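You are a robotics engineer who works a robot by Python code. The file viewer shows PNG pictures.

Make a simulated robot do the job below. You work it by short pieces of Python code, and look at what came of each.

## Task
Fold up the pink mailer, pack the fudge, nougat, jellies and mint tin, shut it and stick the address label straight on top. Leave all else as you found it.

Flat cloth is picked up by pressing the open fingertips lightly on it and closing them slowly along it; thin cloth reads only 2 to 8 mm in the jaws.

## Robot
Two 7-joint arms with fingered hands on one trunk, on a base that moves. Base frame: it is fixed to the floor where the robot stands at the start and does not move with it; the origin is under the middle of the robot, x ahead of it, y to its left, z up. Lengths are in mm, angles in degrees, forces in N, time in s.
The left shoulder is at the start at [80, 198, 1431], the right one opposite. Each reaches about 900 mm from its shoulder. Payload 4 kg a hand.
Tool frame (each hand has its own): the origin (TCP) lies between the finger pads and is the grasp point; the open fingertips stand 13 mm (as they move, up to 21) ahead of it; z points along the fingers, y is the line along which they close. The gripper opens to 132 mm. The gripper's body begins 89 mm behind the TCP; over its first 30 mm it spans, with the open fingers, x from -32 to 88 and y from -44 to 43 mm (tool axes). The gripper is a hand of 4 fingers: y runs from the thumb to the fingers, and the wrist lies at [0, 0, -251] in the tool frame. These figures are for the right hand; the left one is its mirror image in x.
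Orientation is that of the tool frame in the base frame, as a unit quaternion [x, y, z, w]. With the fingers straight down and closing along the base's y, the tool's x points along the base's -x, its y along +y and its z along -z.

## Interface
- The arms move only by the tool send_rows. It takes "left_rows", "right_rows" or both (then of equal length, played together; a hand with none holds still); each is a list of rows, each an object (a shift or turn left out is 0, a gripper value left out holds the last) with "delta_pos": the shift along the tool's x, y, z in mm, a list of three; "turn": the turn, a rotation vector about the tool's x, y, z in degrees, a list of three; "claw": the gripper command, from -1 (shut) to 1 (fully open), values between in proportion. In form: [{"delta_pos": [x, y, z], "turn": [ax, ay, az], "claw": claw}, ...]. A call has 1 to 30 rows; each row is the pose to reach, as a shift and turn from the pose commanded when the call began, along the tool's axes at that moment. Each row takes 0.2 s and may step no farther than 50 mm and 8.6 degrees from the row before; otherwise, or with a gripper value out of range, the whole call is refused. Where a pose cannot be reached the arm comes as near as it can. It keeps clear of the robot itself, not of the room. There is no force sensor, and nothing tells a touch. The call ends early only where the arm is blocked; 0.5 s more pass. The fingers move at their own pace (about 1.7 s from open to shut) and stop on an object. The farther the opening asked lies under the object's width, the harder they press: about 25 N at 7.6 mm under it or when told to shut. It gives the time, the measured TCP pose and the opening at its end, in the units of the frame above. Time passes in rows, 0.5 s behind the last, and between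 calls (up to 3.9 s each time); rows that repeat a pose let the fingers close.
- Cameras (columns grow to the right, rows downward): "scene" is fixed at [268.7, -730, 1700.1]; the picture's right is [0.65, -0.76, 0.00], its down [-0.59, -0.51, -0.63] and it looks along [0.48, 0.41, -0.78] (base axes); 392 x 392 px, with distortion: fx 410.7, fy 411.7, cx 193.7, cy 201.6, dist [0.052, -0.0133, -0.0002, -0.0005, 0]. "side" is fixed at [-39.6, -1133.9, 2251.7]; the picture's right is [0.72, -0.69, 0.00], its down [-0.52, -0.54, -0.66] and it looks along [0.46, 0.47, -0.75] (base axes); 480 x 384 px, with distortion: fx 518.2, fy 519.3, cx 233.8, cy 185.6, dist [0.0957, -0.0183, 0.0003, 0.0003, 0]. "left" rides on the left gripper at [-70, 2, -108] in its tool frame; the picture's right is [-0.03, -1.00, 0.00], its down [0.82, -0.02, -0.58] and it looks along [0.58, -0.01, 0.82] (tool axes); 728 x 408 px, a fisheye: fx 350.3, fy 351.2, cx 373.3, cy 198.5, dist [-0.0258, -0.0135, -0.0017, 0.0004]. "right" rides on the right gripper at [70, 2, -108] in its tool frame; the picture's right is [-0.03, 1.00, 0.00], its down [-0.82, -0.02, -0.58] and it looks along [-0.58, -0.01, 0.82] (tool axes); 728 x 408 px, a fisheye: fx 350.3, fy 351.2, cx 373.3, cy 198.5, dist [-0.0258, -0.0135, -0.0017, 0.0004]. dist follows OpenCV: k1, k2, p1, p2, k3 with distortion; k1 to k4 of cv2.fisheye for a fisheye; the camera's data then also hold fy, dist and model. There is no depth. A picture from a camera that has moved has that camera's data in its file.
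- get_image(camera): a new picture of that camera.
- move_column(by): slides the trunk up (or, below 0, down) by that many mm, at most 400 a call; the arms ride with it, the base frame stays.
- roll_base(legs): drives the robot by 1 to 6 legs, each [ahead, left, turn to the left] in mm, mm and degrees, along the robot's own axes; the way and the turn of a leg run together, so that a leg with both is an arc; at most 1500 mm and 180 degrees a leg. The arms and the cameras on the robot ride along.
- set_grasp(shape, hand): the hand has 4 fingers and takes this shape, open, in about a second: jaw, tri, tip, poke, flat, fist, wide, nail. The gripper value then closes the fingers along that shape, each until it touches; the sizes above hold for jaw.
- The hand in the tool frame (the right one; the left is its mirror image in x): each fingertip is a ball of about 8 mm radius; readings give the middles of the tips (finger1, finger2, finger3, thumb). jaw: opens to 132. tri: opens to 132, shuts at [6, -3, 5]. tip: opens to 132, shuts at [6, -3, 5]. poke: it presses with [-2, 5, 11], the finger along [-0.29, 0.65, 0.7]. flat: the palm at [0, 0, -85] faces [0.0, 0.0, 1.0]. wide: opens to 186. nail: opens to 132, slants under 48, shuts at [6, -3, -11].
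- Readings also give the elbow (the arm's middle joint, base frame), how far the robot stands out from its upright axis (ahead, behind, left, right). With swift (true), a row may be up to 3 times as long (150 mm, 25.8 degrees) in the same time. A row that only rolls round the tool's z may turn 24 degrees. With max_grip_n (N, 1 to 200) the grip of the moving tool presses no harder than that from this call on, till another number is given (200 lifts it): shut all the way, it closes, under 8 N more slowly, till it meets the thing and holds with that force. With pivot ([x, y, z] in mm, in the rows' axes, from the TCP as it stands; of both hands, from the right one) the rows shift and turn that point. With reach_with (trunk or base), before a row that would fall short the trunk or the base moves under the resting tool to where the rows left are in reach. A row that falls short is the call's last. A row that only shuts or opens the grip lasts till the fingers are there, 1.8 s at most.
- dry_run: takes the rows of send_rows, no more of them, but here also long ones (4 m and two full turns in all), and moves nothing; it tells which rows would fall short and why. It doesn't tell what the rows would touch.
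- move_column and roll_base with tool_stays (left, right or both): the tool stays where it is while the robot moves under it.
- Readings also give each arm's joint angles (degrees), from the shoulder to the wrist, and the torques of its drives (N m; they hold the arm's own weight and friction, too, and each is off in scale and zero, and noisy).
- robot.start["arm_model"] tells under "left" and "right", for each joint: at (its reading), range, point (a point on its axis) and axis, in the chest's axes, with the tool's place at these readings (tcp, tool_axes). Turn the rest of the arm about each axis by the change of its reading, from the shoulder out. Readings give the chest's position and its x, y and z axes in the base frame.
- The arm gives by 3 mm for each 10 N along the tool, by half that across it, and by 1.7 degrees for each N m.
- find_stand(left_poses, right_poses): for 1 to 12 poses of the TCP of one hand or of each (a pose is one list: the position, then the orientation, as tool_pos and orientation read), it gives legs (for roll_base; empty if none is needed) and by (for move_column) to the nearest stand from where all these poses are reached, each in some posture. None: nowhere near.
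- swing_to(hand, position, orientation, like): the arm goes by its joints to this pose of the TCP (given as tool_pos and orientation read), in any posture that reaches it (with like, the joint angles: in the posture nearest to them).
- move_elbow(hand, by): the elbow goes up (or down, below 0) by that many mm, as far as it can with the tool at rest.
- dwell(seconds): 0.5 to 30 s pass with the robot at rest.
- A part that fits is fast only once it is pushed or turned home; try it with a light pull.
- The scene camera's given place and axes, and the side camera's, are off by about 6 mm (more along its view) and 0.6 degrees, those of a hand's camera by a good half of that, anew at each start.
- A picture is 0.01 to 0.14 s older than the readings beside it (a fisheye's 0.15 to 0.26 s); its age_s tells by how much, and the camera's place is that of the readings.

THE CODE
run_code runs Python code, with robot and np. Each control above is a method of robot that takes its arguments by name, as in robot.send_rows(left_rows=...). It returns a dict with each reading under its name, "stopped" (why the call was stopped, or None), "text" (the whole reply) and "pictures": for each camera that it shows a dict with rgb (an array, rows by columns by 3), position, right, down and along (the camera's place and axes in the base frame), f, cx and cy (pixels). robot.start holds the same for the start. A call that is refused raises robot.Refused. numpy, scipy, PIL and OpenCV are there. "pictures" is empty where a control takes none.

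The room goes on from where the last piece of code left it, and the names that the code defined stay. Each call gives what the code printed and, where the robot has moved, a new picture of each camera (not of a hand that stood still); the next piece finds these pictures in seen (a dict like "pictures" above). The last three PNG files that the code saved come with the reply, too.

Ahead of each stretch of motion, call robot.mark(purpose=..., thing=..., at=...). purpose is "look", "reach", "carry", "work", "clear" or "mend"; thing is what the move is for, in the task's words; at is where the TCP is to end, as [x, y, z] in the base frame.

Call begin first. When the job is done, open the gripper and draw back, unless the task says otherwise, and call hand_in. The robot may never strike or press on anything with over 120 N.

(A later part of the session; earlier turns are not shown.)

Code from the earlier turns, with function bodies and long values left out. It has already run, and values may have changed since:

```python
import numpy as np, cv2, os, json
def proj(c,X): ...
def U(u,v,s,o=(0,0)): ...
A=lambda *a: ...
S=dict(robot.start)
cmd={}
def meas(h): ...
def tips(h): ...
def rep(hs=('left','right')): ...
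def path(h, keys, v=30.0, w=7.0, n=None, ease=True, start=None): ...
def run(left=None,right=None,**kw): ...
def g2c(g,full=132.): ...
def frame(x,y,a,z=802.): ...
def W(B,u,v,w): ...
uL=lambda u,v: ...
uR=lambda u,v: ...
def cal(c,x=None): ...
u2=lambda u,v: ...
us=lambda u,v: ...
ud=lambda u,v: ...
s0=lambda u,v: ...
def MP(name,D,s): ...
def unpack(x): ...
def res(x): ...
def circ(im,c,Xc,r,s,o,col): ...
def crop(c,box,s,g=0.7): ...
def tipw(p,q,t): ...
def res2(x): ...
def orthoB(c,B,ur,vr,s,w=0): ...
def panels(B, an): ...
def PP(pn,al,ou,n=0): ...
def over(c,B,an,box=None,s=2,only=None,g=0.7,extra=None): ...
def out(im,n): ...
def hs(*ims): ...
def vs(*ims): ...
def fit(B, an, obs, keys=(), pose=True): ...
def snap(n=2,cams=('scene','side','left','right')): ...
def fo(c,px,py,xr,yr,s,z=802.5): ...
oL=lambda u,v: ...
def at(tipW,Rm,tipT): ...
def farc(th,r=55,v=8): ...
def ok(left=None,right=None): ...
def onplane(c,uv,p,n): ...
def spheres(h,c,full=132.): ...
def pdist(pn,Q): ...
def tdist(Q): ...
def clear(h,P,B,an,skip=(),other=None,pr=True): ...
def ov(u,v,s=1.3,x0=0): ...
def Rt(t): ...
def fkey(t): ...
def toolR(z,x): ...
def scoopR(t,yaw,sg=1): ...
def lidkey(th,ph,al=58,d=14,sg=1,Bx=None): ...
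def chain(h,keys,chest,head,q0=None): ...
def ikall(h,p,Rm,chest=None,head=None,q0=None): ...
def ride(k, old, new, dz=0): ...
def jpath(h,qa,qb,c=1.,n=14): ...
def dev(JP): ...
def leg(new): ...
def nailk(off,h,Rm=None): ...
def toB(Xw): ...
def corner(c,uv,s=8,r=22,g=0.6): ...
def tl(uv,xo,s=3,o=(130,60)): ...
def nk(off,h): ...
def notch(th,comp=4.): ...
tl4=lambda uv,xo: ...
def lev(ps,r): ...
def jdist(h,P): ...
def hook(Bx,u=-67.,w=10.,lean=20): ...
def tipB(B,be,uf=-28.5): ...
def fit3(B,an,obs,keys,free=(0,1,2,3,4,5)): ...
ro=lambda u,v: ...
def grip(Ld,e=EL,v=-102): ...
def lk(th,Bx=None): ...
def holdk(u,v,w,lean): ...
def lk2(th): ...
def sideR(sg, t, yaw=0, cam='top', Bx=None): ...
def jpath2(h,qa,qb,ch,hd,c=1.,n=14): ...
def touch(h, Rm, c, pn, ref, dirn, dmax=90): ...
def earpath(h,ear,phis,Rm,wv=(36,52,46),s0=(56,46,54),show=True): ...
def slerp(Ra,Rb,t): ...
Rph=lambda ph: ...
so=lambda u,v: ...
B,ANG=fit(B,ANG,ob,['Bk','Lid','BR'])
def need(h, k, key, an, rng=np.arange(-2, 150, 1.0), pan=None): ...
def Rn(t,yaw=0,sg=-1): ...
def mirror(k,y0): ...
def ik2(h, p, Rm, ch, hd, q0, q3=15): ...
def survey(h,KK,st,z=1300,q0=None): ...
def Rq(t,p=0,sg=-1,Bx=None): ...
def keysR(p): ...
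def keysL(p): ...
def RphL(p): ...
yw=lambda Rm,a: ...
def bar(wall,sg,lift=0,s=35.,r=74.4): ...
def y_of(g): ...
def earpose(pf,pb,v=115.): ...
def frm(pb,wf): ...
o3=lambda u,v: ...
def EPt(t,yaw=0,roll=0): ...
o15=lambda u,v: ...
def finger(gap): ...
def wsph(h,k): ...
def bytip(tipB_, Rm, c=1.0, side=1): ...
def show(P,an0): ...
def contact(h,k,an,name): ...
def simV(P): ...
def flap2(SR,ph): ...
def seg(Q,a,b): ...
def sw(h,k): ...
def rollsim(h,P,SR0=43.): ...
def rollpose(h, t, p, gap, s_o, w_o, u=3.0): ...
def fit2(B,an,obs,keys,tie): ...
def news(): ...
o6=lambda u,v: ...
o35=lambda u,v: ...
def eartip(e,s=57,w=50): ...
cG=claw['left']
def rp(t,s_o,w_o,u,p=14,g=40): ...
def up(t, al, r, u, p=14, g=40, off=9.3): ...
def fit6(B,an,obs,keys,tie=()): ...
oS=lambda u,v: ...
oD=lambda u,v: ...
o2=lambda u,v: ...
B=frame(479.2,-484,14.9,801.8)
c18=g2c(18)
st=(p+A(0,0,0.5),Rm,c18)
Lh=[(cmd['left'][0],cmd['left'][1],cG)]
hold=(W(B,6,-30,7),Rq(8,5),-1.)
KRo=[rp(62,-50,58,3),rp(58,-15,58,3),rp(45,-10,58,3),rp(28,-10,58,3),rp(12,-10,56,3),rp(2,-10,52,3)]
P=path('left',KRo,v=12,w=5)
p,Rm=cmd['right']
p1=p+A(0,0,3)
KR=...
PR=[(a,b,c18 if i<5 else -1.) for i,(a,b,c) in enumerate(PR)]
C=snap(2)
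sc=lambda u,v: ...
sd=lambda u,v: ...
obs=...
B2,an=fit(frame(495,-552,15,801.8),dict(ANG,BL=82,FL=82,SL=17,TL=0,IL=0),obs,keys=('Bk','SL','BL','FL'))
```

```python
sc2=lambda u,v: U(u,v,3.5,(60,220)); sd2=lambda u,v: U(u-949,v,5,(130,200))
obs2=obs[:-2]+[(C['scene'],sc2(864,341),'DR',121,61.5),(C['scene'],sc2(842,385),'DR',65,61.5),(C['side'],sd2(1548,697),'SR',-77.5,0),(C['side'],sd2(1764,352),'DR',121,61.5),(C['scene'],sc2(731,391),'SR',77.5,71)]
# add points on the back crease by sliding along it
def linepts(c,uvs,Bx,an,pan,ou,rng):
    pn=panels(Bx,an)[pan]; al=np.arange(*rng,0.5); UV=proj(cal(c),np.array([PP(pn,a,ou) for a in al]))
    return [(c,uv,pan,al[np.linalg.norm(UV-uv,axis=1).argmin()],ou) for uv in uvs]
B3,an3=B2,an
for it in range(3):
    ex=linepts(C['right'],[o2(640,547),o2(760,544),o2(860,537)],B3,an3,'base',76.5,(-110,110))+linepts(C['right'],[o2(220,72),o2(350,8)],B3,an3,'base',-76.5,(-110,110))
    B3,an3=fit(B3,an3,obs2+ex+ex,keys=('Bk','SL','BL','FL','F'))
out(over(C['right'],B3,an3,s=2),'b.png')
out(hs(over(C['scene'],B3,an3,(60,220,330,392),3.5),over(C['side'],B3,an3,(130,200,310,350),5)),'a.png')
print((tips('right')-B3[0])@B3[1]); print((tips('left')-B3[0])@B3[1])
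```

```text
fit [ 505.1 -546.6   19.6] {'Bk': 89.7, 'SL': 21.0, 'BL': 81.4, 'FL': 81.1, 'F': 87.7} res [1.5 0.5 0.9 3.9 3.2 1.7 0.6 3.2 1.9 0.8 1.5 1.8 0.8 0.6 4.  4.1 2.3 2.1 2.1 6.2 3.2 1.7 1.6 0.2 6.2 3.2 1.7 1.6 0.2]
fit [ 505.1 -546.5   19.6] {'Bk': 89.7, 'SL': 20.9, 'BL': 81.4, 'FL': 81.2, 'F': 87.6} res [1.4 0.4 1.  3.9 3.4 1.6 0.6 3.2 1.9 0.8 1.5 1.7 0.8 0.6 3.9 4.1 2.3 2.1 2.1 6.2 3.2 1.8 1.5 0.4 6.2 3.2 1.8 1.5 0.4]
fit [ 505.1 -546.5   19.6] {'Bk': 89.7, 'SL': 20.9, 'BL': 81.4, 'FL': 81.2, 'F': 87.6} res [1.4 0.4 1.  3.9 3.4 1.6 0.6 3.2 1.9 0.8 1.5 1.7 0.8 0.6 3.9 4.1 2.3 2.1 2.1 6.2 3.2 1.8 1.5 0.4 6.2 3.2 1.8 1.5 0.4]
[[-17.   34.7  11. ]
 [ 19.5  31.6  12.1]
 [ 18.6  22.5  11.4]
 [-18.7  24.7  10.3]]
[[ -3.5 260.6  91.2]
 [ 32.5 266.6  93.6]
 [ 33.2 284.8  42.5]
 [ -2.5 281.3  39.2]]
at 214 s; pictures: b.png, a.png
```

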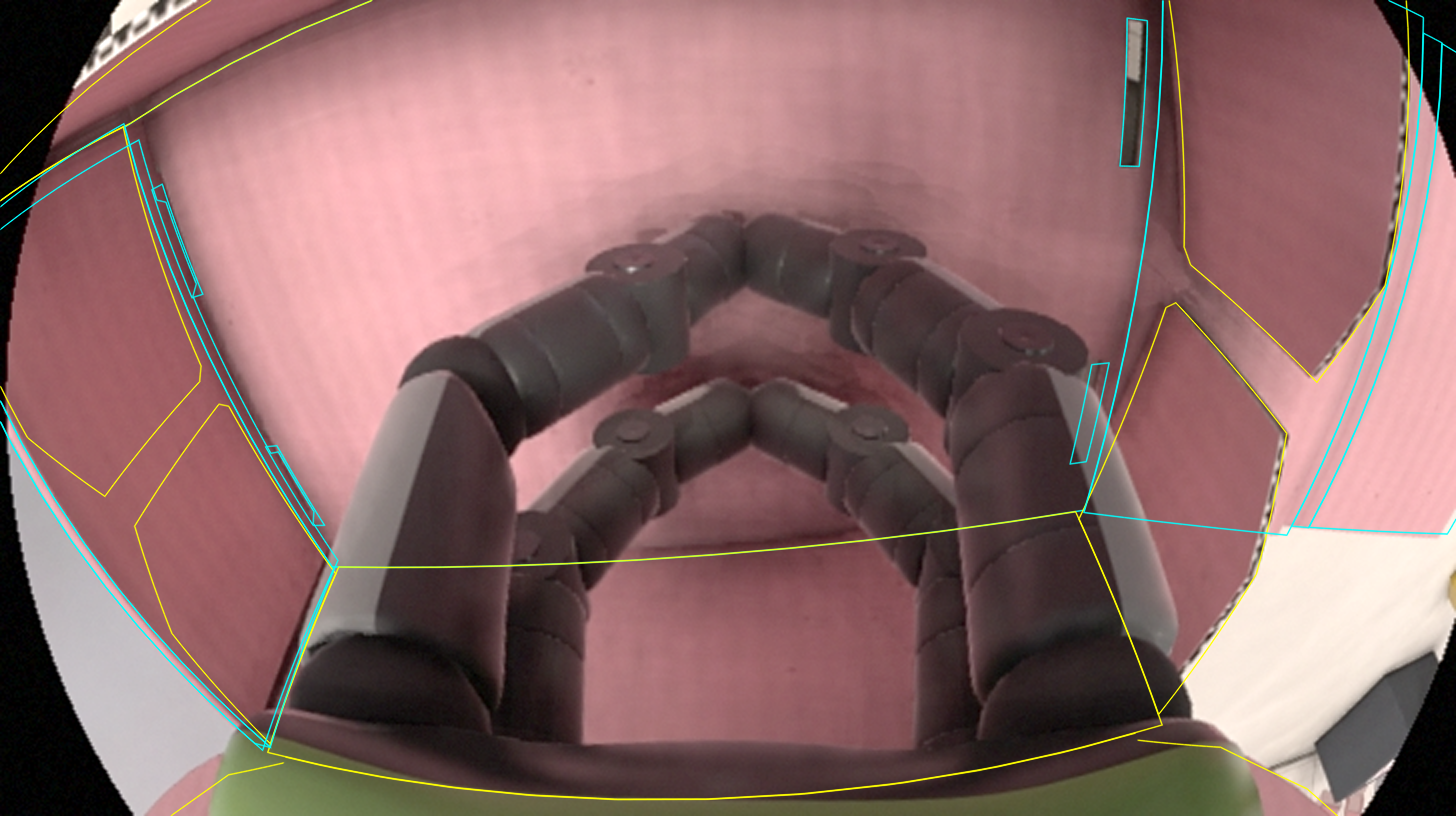

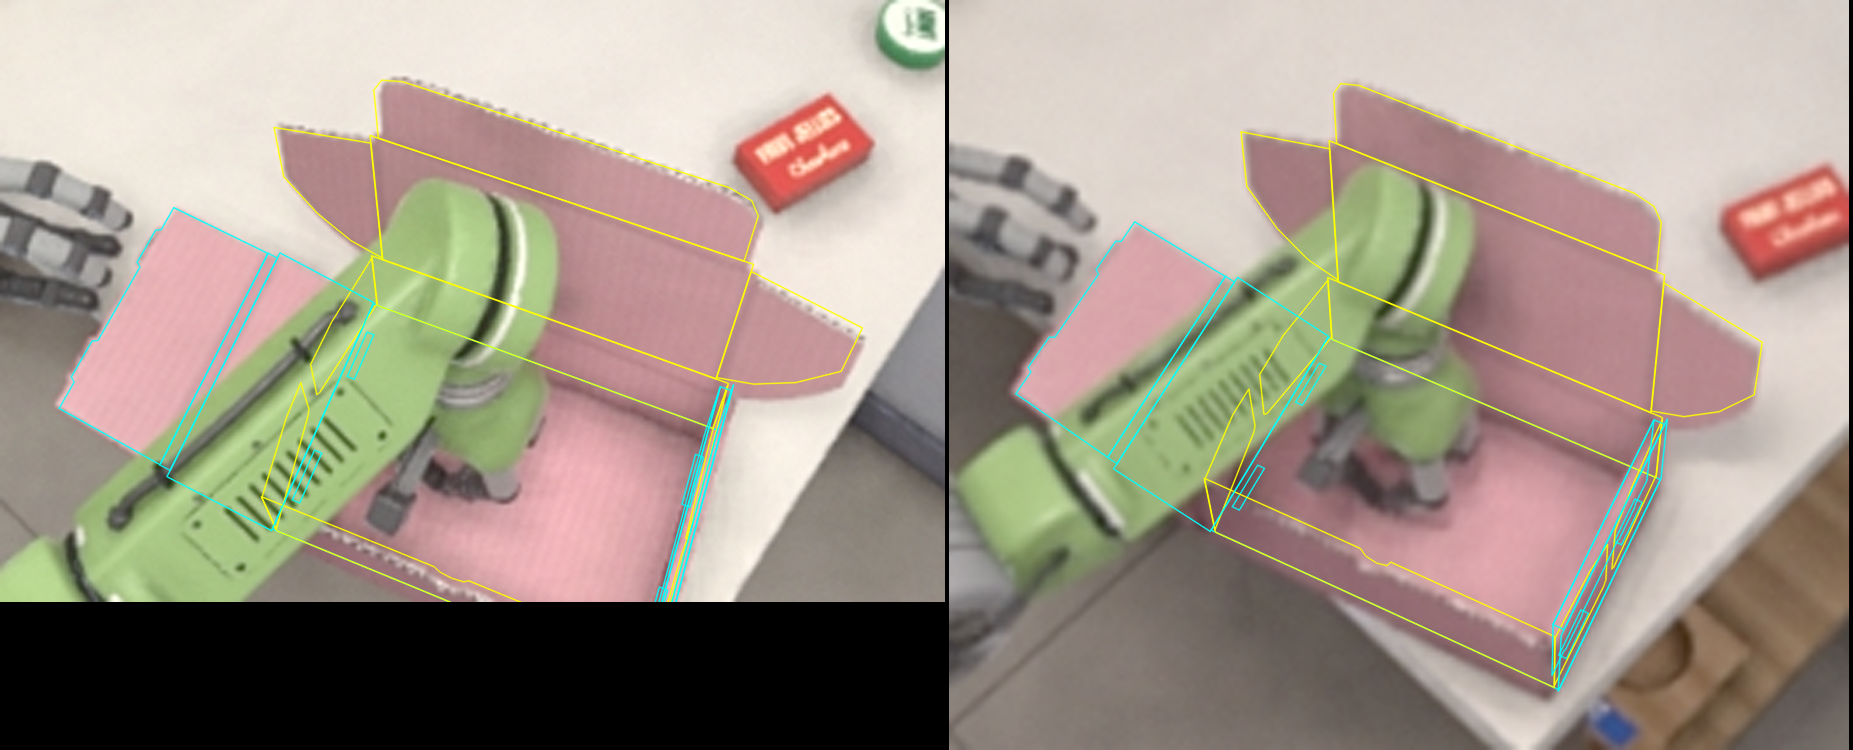

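```python
Bl=W(B3,0,118,0)
hd=18.0
B=frame(Bl[0]+118*np.sin(np.radians(hd)),Bl[1]-118*np.cos(np.radians(hd)),hd,801.8)
ANG.update(F=88,Bk=89.5,BL=81,FL=81,SL=21,TL=0,IL=0)
print(B[0])
out(hs(over(C['scene'],B,ANG,(60,220,330,392),3.5),over(C['side'],B,ANG,(130,200,310,350),5)),'a.png')
out(over(C['right'],B,ANG,s=2),'b.png')
Rr=cmd['right'][1]
KR=[(W(B,3,-10,19),Rr,-1.),(W(B,6,-40,14),Rr,-1.),(W(B,6,-40,7),Rr,-1.)]
PR=path('right',KR,v=15)
u0=-48
KL=[up(76,21,175,-25,off=-10),up(80,21,165,u0,off=22),up(80,21,121,u0,off=20)]
PL=path('left',KL,v=20,w=5)
clear('left',PL,B,ANG); clear('right',PR,B,ANG)
KL2=[up(80,30,120,u0,off=11),up(76,41,119,-30),up(69,55,118,-3)]
P2=path('left',KL2,v=15,w=4,start=KL[-1]); clear('left',P2,B,ANG,skip=('SL','TL','IL'))
KRo=[rp(62,-50,58,3),rp(58,-15,58,3),rp(45,-10,58,3),rp(28,-10,58,3),rp(12,-10,56,3),rp(2,-10,52,3),(W(B,3,115,50),Rq(16,14,1),-1),(W(B,3,115,37),Rq(-6,14,1),-1)]
allL=[(a,b,cG) for a,b,c in KL+KL2+KRo]
allR=KR+[KR[-1]]*(len(allL)-3)
print(ok(left=allL,right=allR))
survey('left',[(str(i),k[0],k[1]) for i,k in enumerate(allL)],S['robot x, y, heading'],1286,np.array(S['left_joint angles']))
clear('left',allL,B,ANG,skip=('SL','TL','IL','FL','BL'),other=allR)
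```

```text
[ 501.9 -547.6  801.8]
left IL:23 IL:22 IL:17 IL:14 IL:19 IL:16 IL:10 IL:5
right base:4 base:5 base:6 base:4 base:0 base:-6
left table:18 table:16 table:13 table:9 table:16 table:21 table:28 table:31
every row is in reach
   l 0 [ -6 -31  15 101  93 -60 -73] 
   l 1 [ -8 -32  15  91 106 -57 -90] 
   l 2 [-18 -28  15  86 107 -45 -96] 
   l 3 [-21 -28  15  91 101 -42 -89] 
   l 4 [-21 -26  15  97  84 -43 -71] 
   l 5 [-22 -20  15 102  65 -51 -48] 
   l 6 [-29 -11  15 102  47 -58 -26] 
   l 7 [-34  -5  15  97  39 -61 -17] 
   l 8 [-39   3  15  95  34 -80  -4] 
   l 9 [ -43   14   15   87   32 -103    7] 
   l 10 [ -47   26   15   71   31 -117   14] 
   l 11 [ -49   34   15   56   29 -121   16] 
   l 12 [ -45   20   15   76   30 -110   10] 
   l 13 [ -50   38   15   44   25 -119   16] 
left table:19 table:30 table:18 table:15 table:13 table:31 DL:48 DL:48 Lid:48 DL:46 DL:46 hand:40 table:28 base:17
at 214 s; pictures: scene, side, a.png, b.png
```

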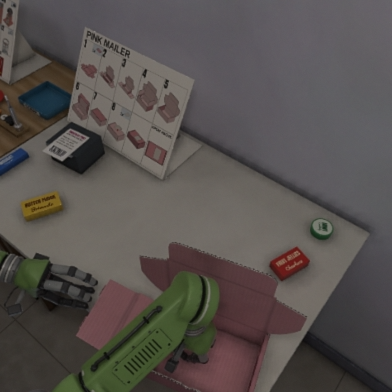

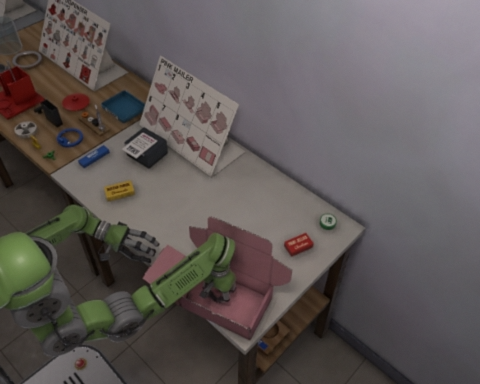

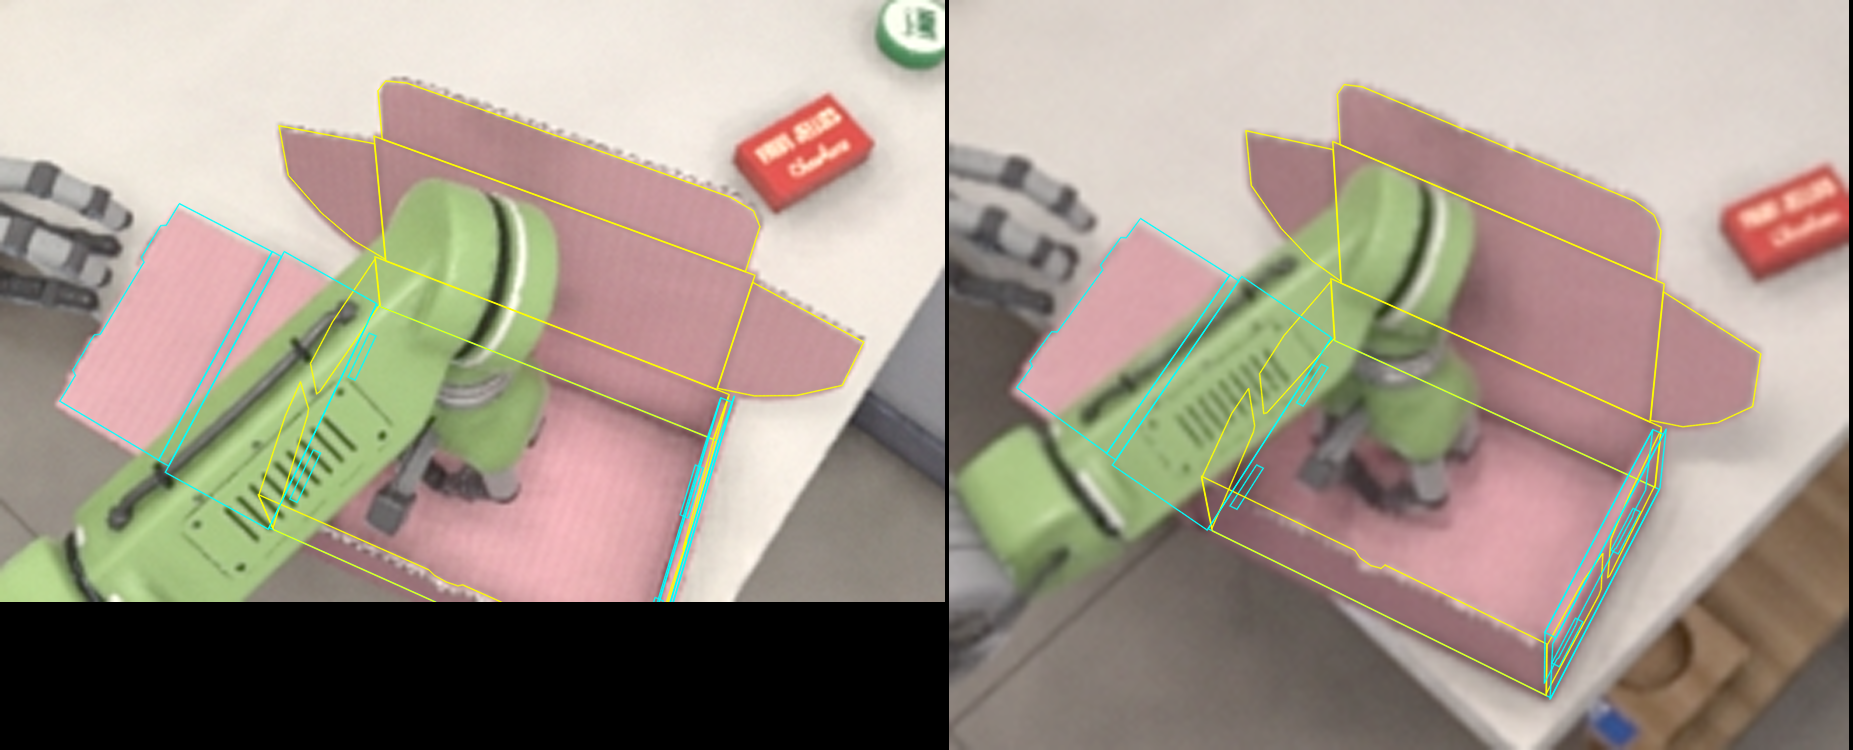

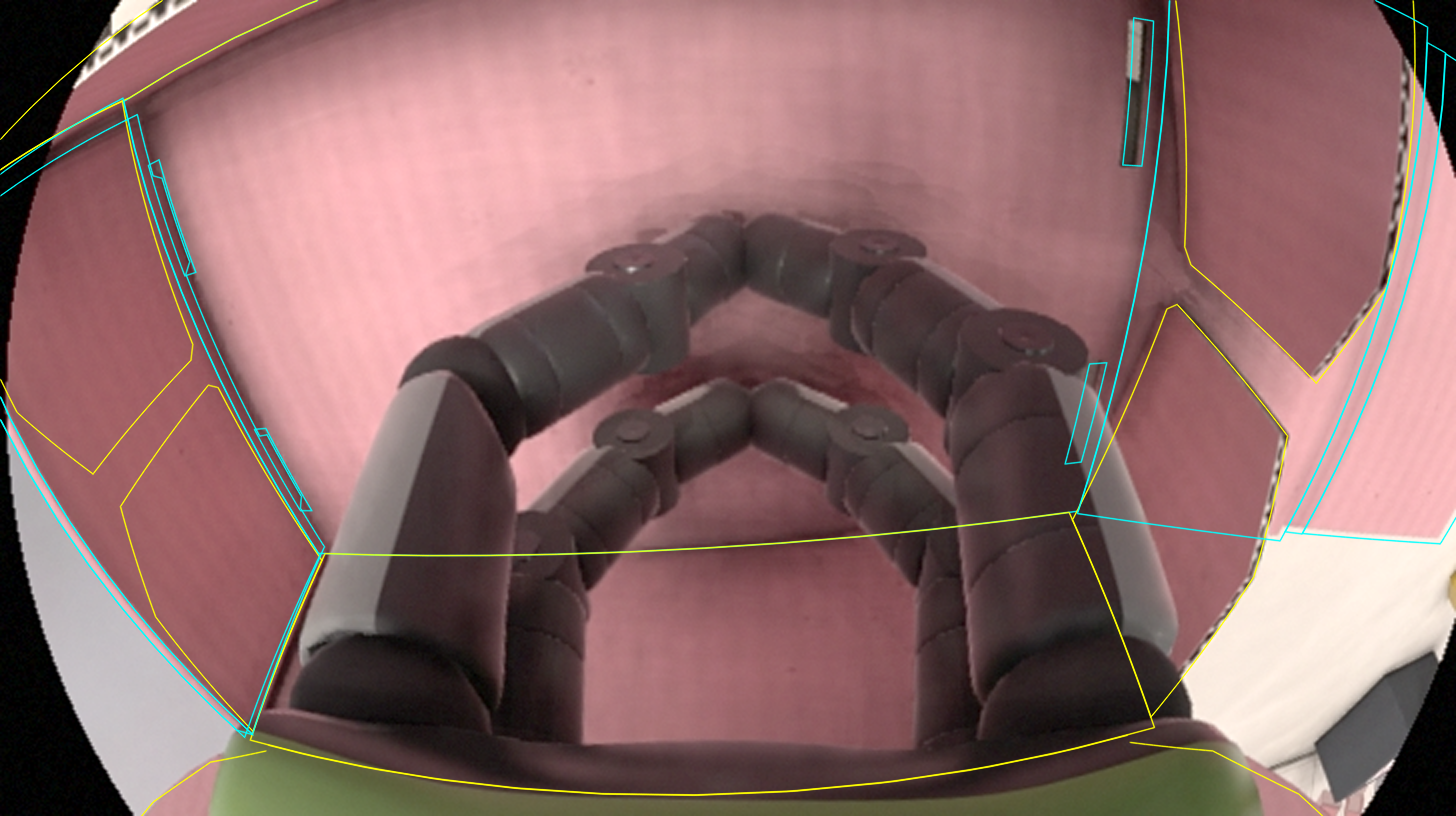

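```python
B=frame(502.3,-547.3,18.5,801.8)
KR=[(W(B,3,-10,19),Rr,-1.),(W(B,6,-42,15),Rr,-1.),(W(B,6,-42,7),Rr,-1.)]
PR=path('right',KR,n=7)
KL=[up(76,21,175,-25,off=-10),up(80,21,165,u0,off=22),up(80,21,121,u0,off=20)]
PL=path('left',KL,v=20,w=5)
clear('left',PL,B,ANG); clear('right',PR,B,ANG)
robot.mark(purpose='mend',thing='left side flap of the pink mailer: get under it again, box held by its floor',at=KL[-1][0].tolist())
run(left=PL,right=PR); rep()
C=snap(2)
out(over(C['right'],B,ANG,s=2),'b.png')
out(hs(over(C['scene'],B,ANG,(60,220,330,392),3.5),over(C['side'],B,ANG,(130,200,310,350),5)),'a.png')
out(over(C['left'],B,ANG,s=2),'c.png')
```

```text
left IL:23 IL:23 IL:17 IL:14 IL:19 IL:16 IL:10 IL:5
right base:4 base:5 base:6 base:5 base:4 base:-1 base:-6
left p [ 376.8 -323.7  800.8] err [-0.  -0.2  1.5] rot err [0.  0.1 0.2] gap 39.4 wide q [-20.1 -30.9  21.1  82.2 108.4 -42.5 -97.9] tq [1.17, 2.1, 4.5, 4.06, 0.72, -0.22, 0.21]
   tips(tool) [[-18.3, 27.3, 5.3], [18.7, 27.2, 4.5], [17.6, -27.0, 5.5], [-18.3, -27.8, 3.9]]
right p [ 522.9 -584.4  817. ] err [1.6 0.8 8.2] rot err [ 0.   0.2 -0.1] gap 0.2 jaw q [  17.5   14.2   30.7   58.9   48.7 -130.6  -74.8] tq [1.62, 8.29, 6.14, 2.97, -0.2, 0.52, -0.11]
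   tips(tool) [[18.5, 6.0, 4.7], [-17.7, 6.6, 4.5], [-18.0, -3.2, 4.7], [19.4, -3.1, 5.0]]
clock 216.7 base [-24.4, -245.6, -0.4] chest [-25.8, -243.8, 1285.2]
at 217 s; pictures: scene, right, left, side, b.png, a.png, c.png
```

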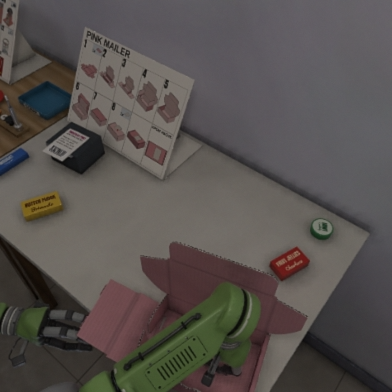

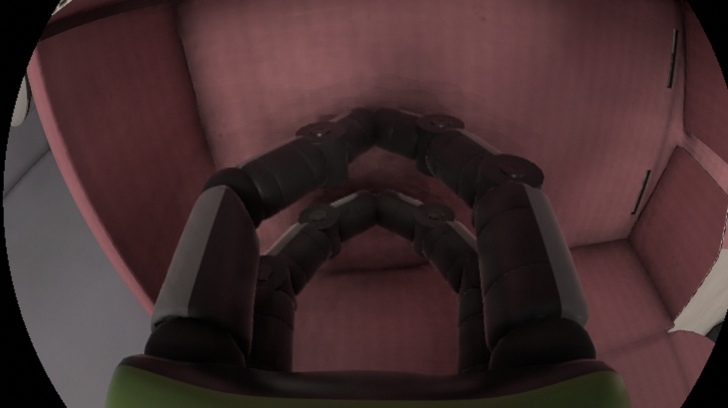

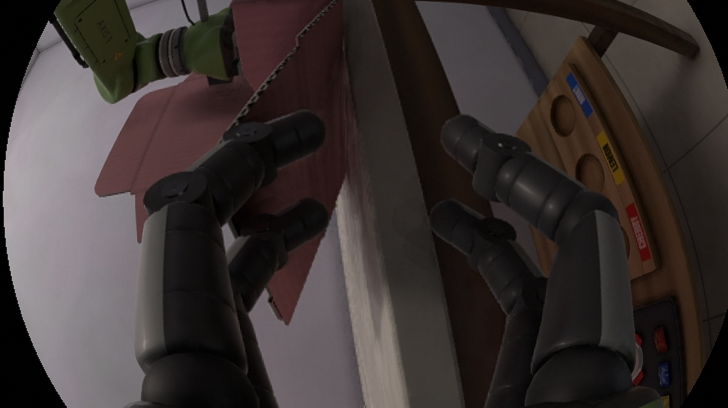

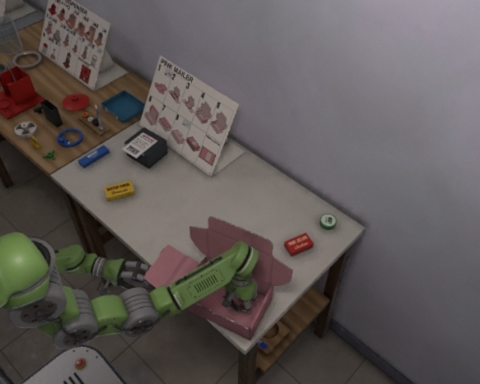

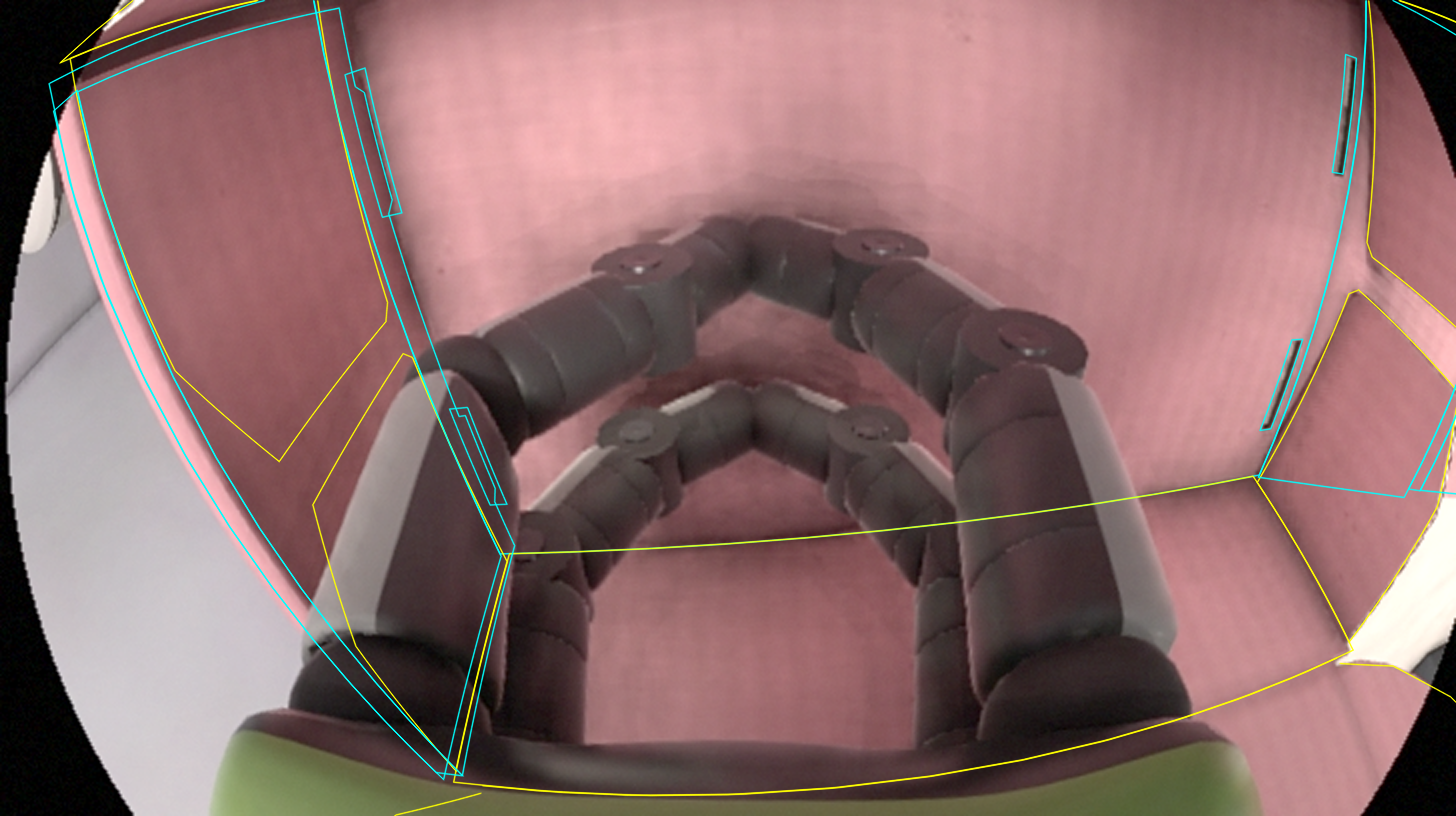

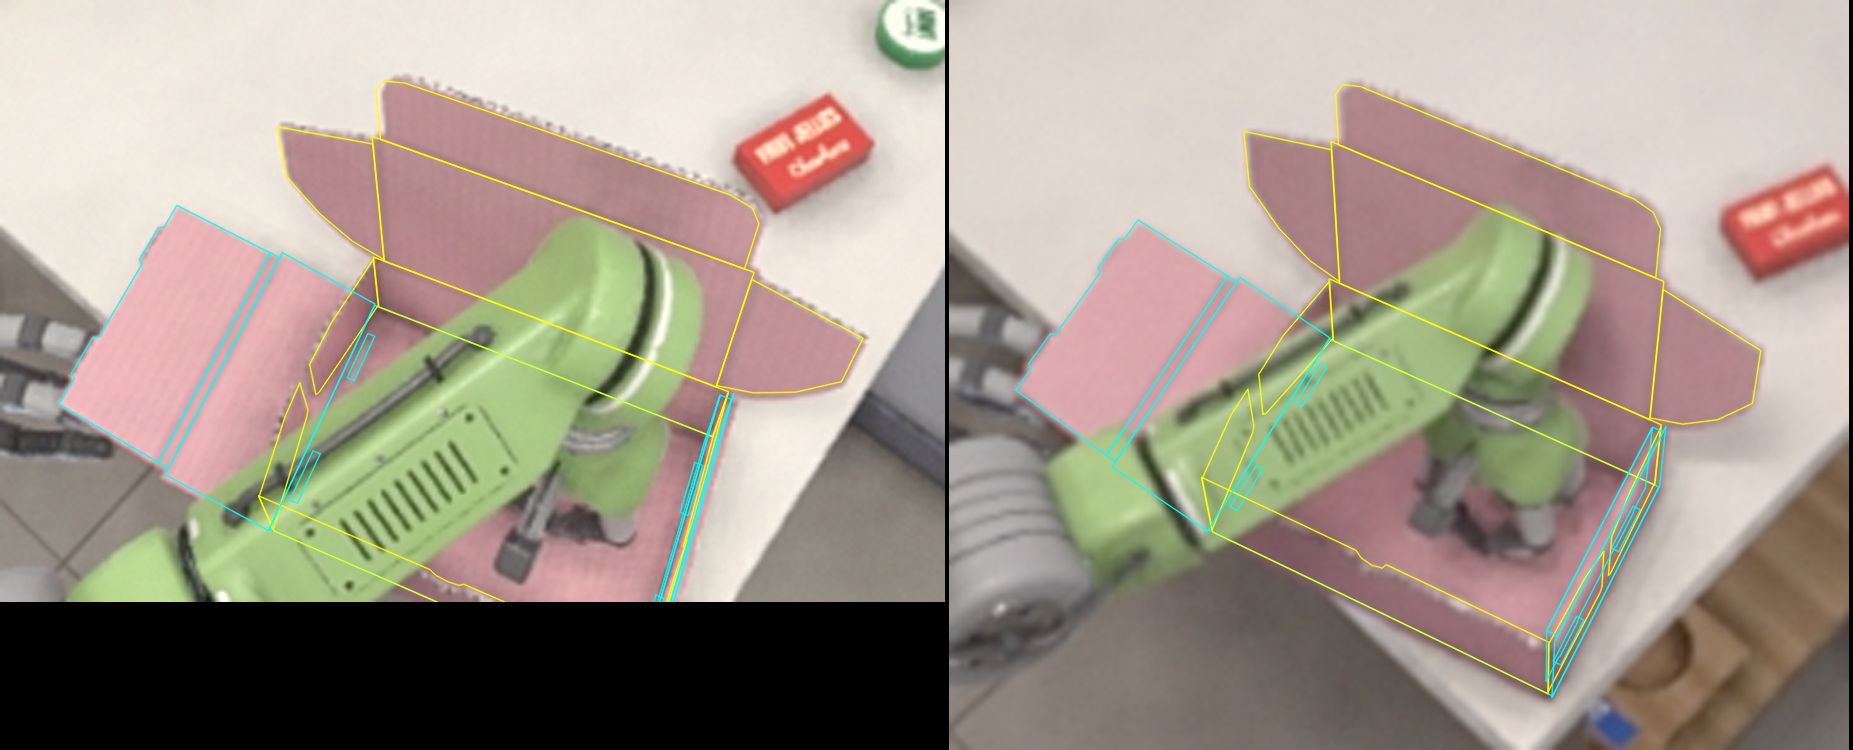

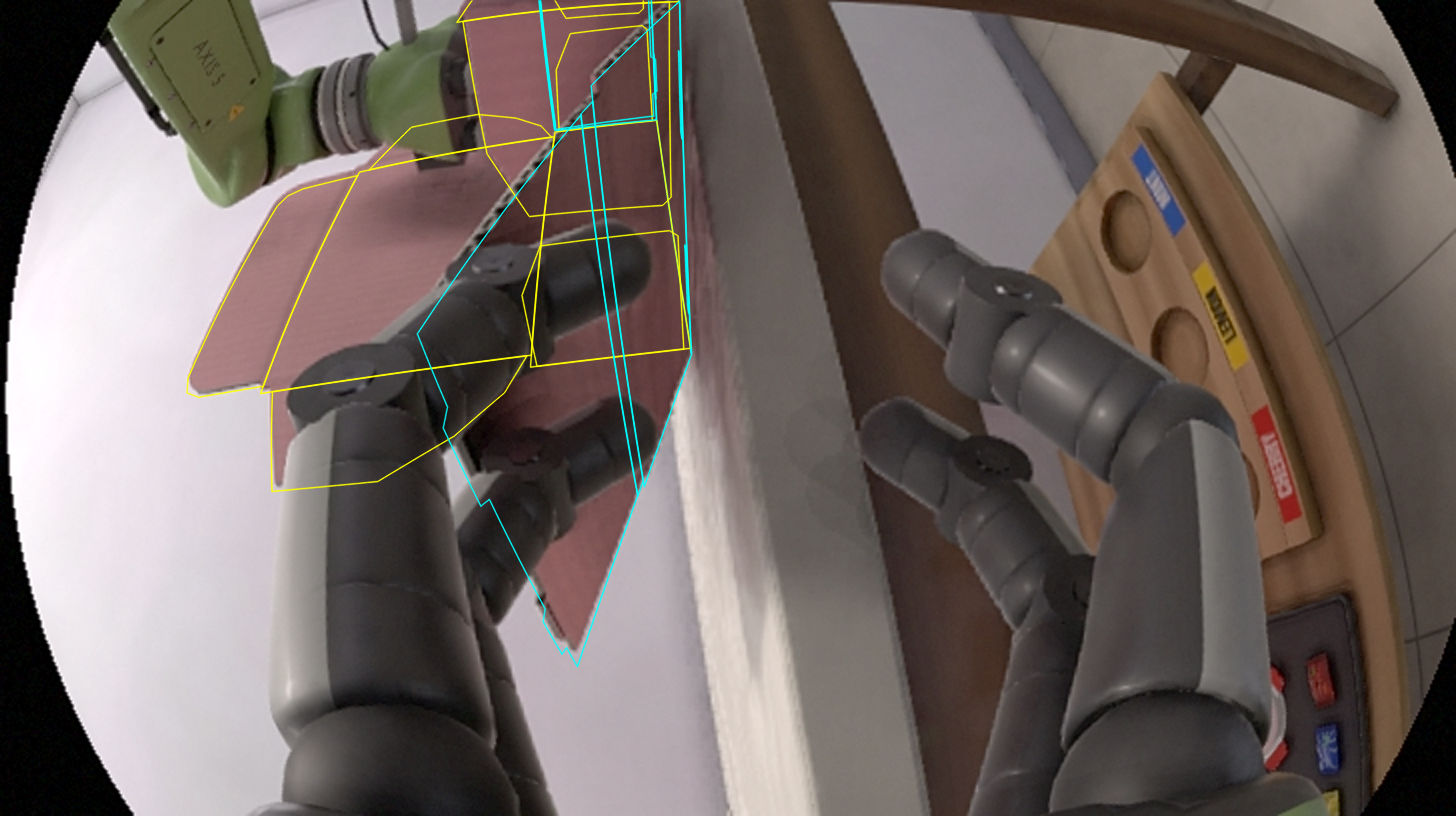

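```python
KL2=[up(80,30,120,u0,off=11),up(76,41,119,-30),up(69,55,118,-3)]
PL=path('left',KL2,v=15,w=4); clear('left',PL,B,ANG,skip=('SL','TL','IL'))
robot.mark(purpose='work',thing='left side flap of the pink mailer: fold up',at=KL2[-1][0].tolist())
run(left=PL); rep()
C=snap(2)
an=dict(ANG,BL=87,FL=87,SL=52,TL=4,IL=4)
out(over(C['right'],B,an,s=2),'b.png')
out(hs(over(C['scene'],B,an,(60,220,330,392),3.5),over(C['side'],B,an,(130,200,310,350),5)),'a.png')
out(over(C['left'],B,an,s=2),'c.png')
```

```text
left table:19 table:18 table:15 table:10 table:16 table:22 table:28 table:31
left p [ 434.2 -346.1  871.2] err [2.  1.2 2.2] rot err [-0.2 -0.2 -0.1] gap 39.8 wide q [-22.2 -36.3  46.   80.1  68.8 -45.4 -56.9] tq [0.65, 4.16, 6.34, 4.73, 0.79, 0.7, 0.12]
   tips(tool) [[-18.6, 28.2, 4.8], [18.7, 27.2, 4.5], [17.6, -27.0, 5.5], [-18.3, -27.8, 3.9]]
right p [ 523.  -584.5  817. ] err [1.7 0.7 8.2] rot err [ 0.   0.2 -0.1] gap 0.2 jaw q [  17.5   16.3   25.5   62.8   49.5 -131.8  -74. ] tq [1.27, 8.33, 5.84, 3.2, -0.11, 0.58, -0.14]
   tips(tool) [[18.5, 6.0, 4.7], [-17.7, 6.6, 4.5], [-18.0, -3.2, 4.7], [19.4, -3.1, 5.0]]
clock 218.7 base [-24.4, -245.5, -0.4] chest [-25.7, -244.4, 1287.7]
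at 219 s; pictures: scene, left, side, b.png, a.png, c.png
```

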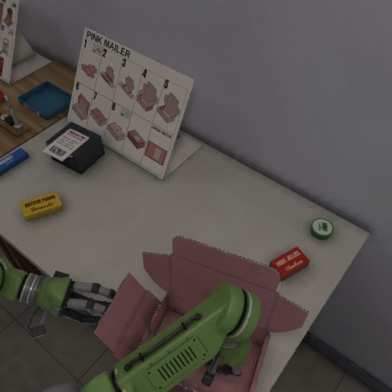

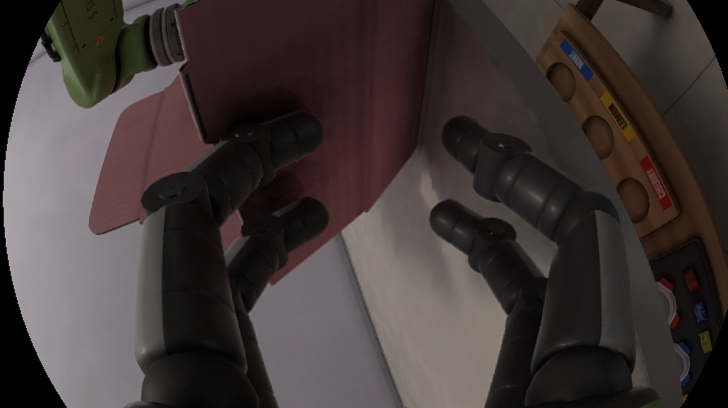

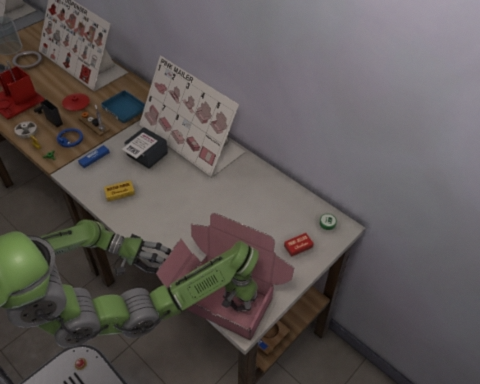

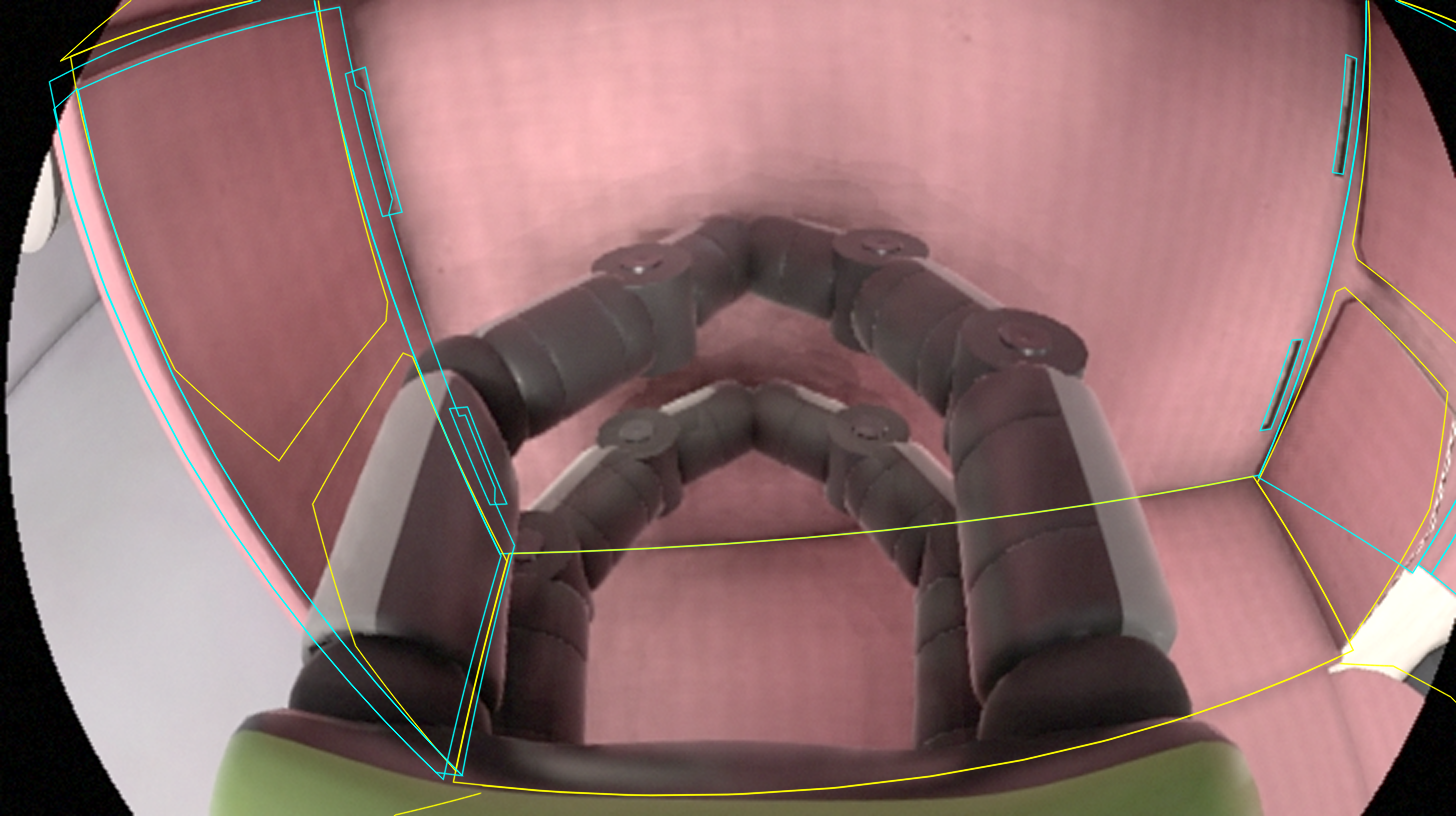

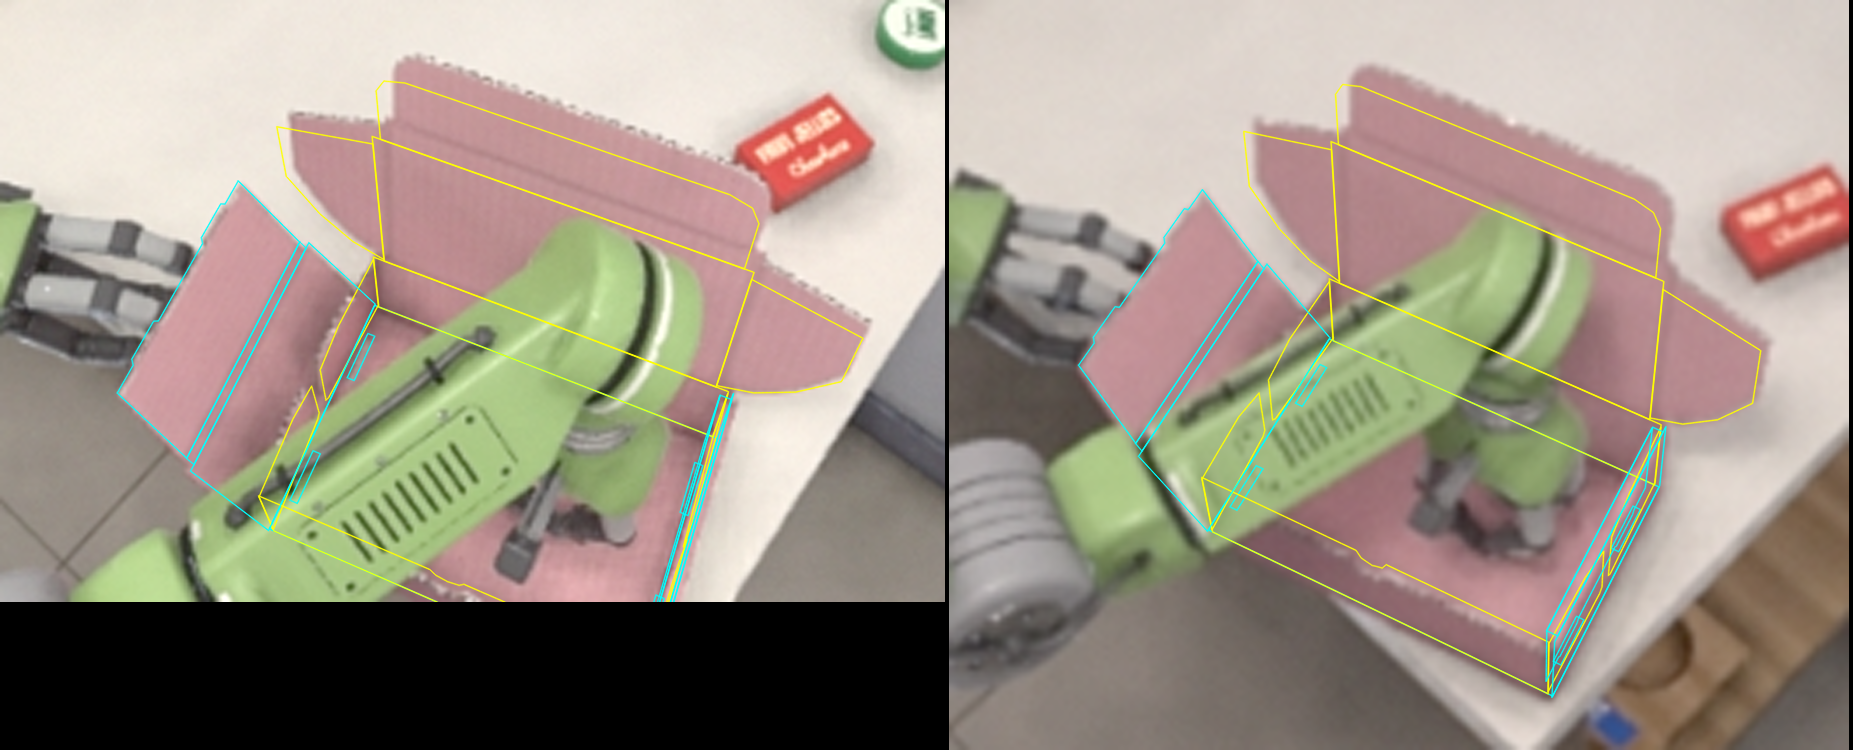

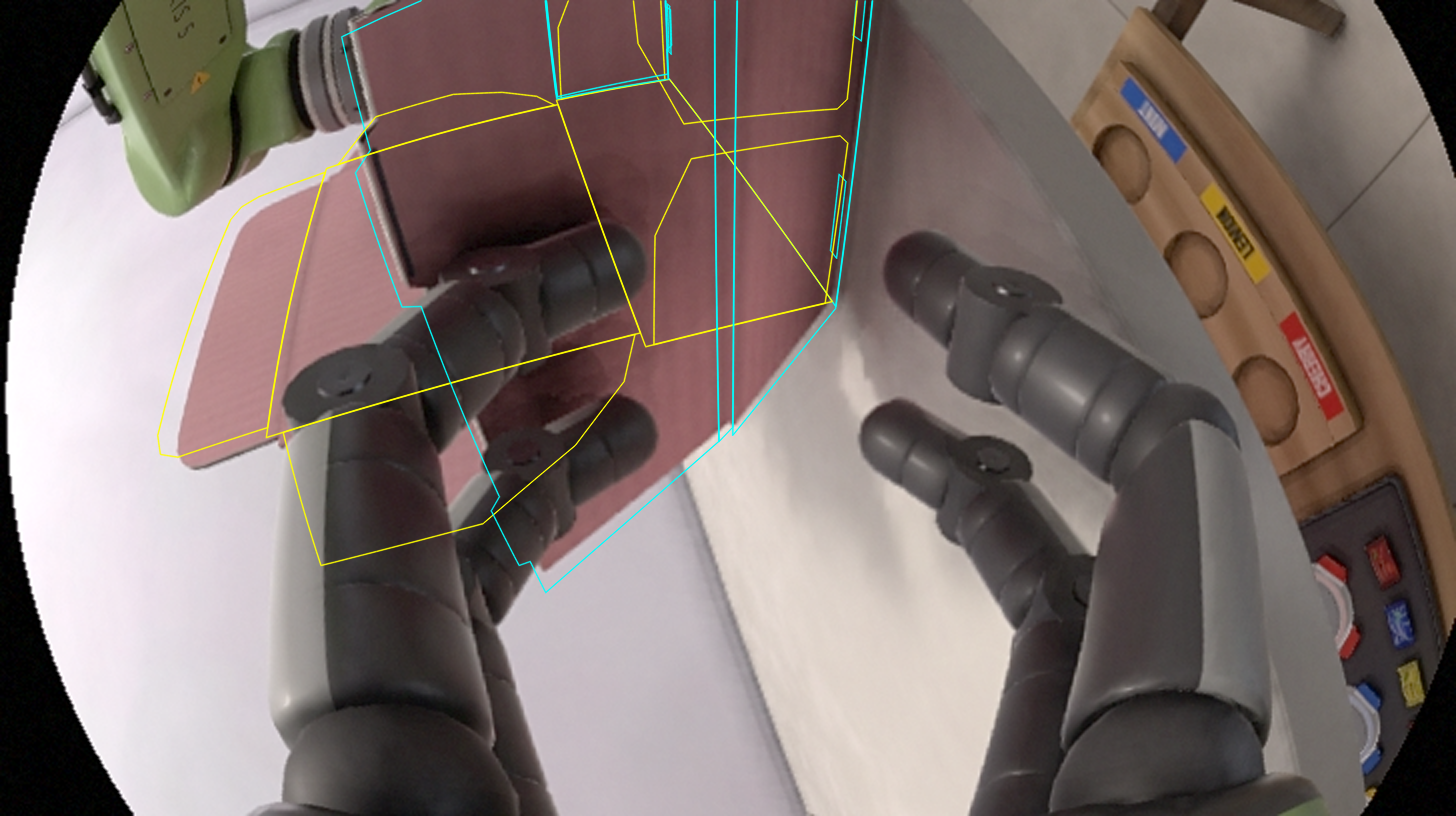

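```python
KRo=[rp(62,-50,58,3),rp(58,-15,58,3),rp(45,-10,58,3),rp(28,-10,58,3)]
PL=path('left',KRo,v=13,w=5)
print(len(PL),ok(left=PL))
robot.mark(purpose='work',thing='left side flap of the pink mailer: roll over the ears',at=KRo[-1][0].tolist())
run(left=PL); rep()
C=snap(2)
ANG.update(F=86,Bk=86,BL=89,FL=89)
an=dict(ANG,SL=89,TL=45,IL=45)
out(over(C['right'],B,an,s=2),'b.png')
out(hs(over(C['scene'],B,an,(60,220,330,392),3.5),over(C['side'],B,an,(130,200,310,350),5)),'a.png')
out(over(C['left'],B,an,s=2),'c.png')
```

```text
16 every row is in reach
left p [ 474.  -445.5  882.4] err [ 3.  -1.2  1.3] rot err [-0.1  0.  -0. ] gap 39.9 wide q [-43.4  -6.9  64.8  45.3  24.8 -85.4   0.4] tq [0.96, 10.0, 7.62, 3.47, 0.19, 0.12, 0.06]
   tips(tool) [[-17.4, 30.2, 5.5], [18.7, 27.2, 4.5], [17.6, -27.0, 5.5], [-18.3, -27.8, 3.9]]
right p [ 524.  -587.7  816.7] err [ 2.7 -2.5  7.9] rot err [ 0.   0.2 -0.1] gap 0.2 jaw q [  17.5   16.3   25.5   62.8   49.5 -131.8  -74. ] tq [1.23, 8.11, 5.12, 2.63, -0.02, 0.52, -0.17]
   tips(tool) [[18.5, 6.0, 4.7], [-17.7, 6.6, 4.5], [-18.0, -3.2, 4.7], [19.4, -3.1, 5.0]]
clock 222.4 base [-24.3, -245.6, -0.4] chest [-25.0, -244.2, 1288.4]
at 222 s; pictures: scene, left, side, b.png, a.png, c.png
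```

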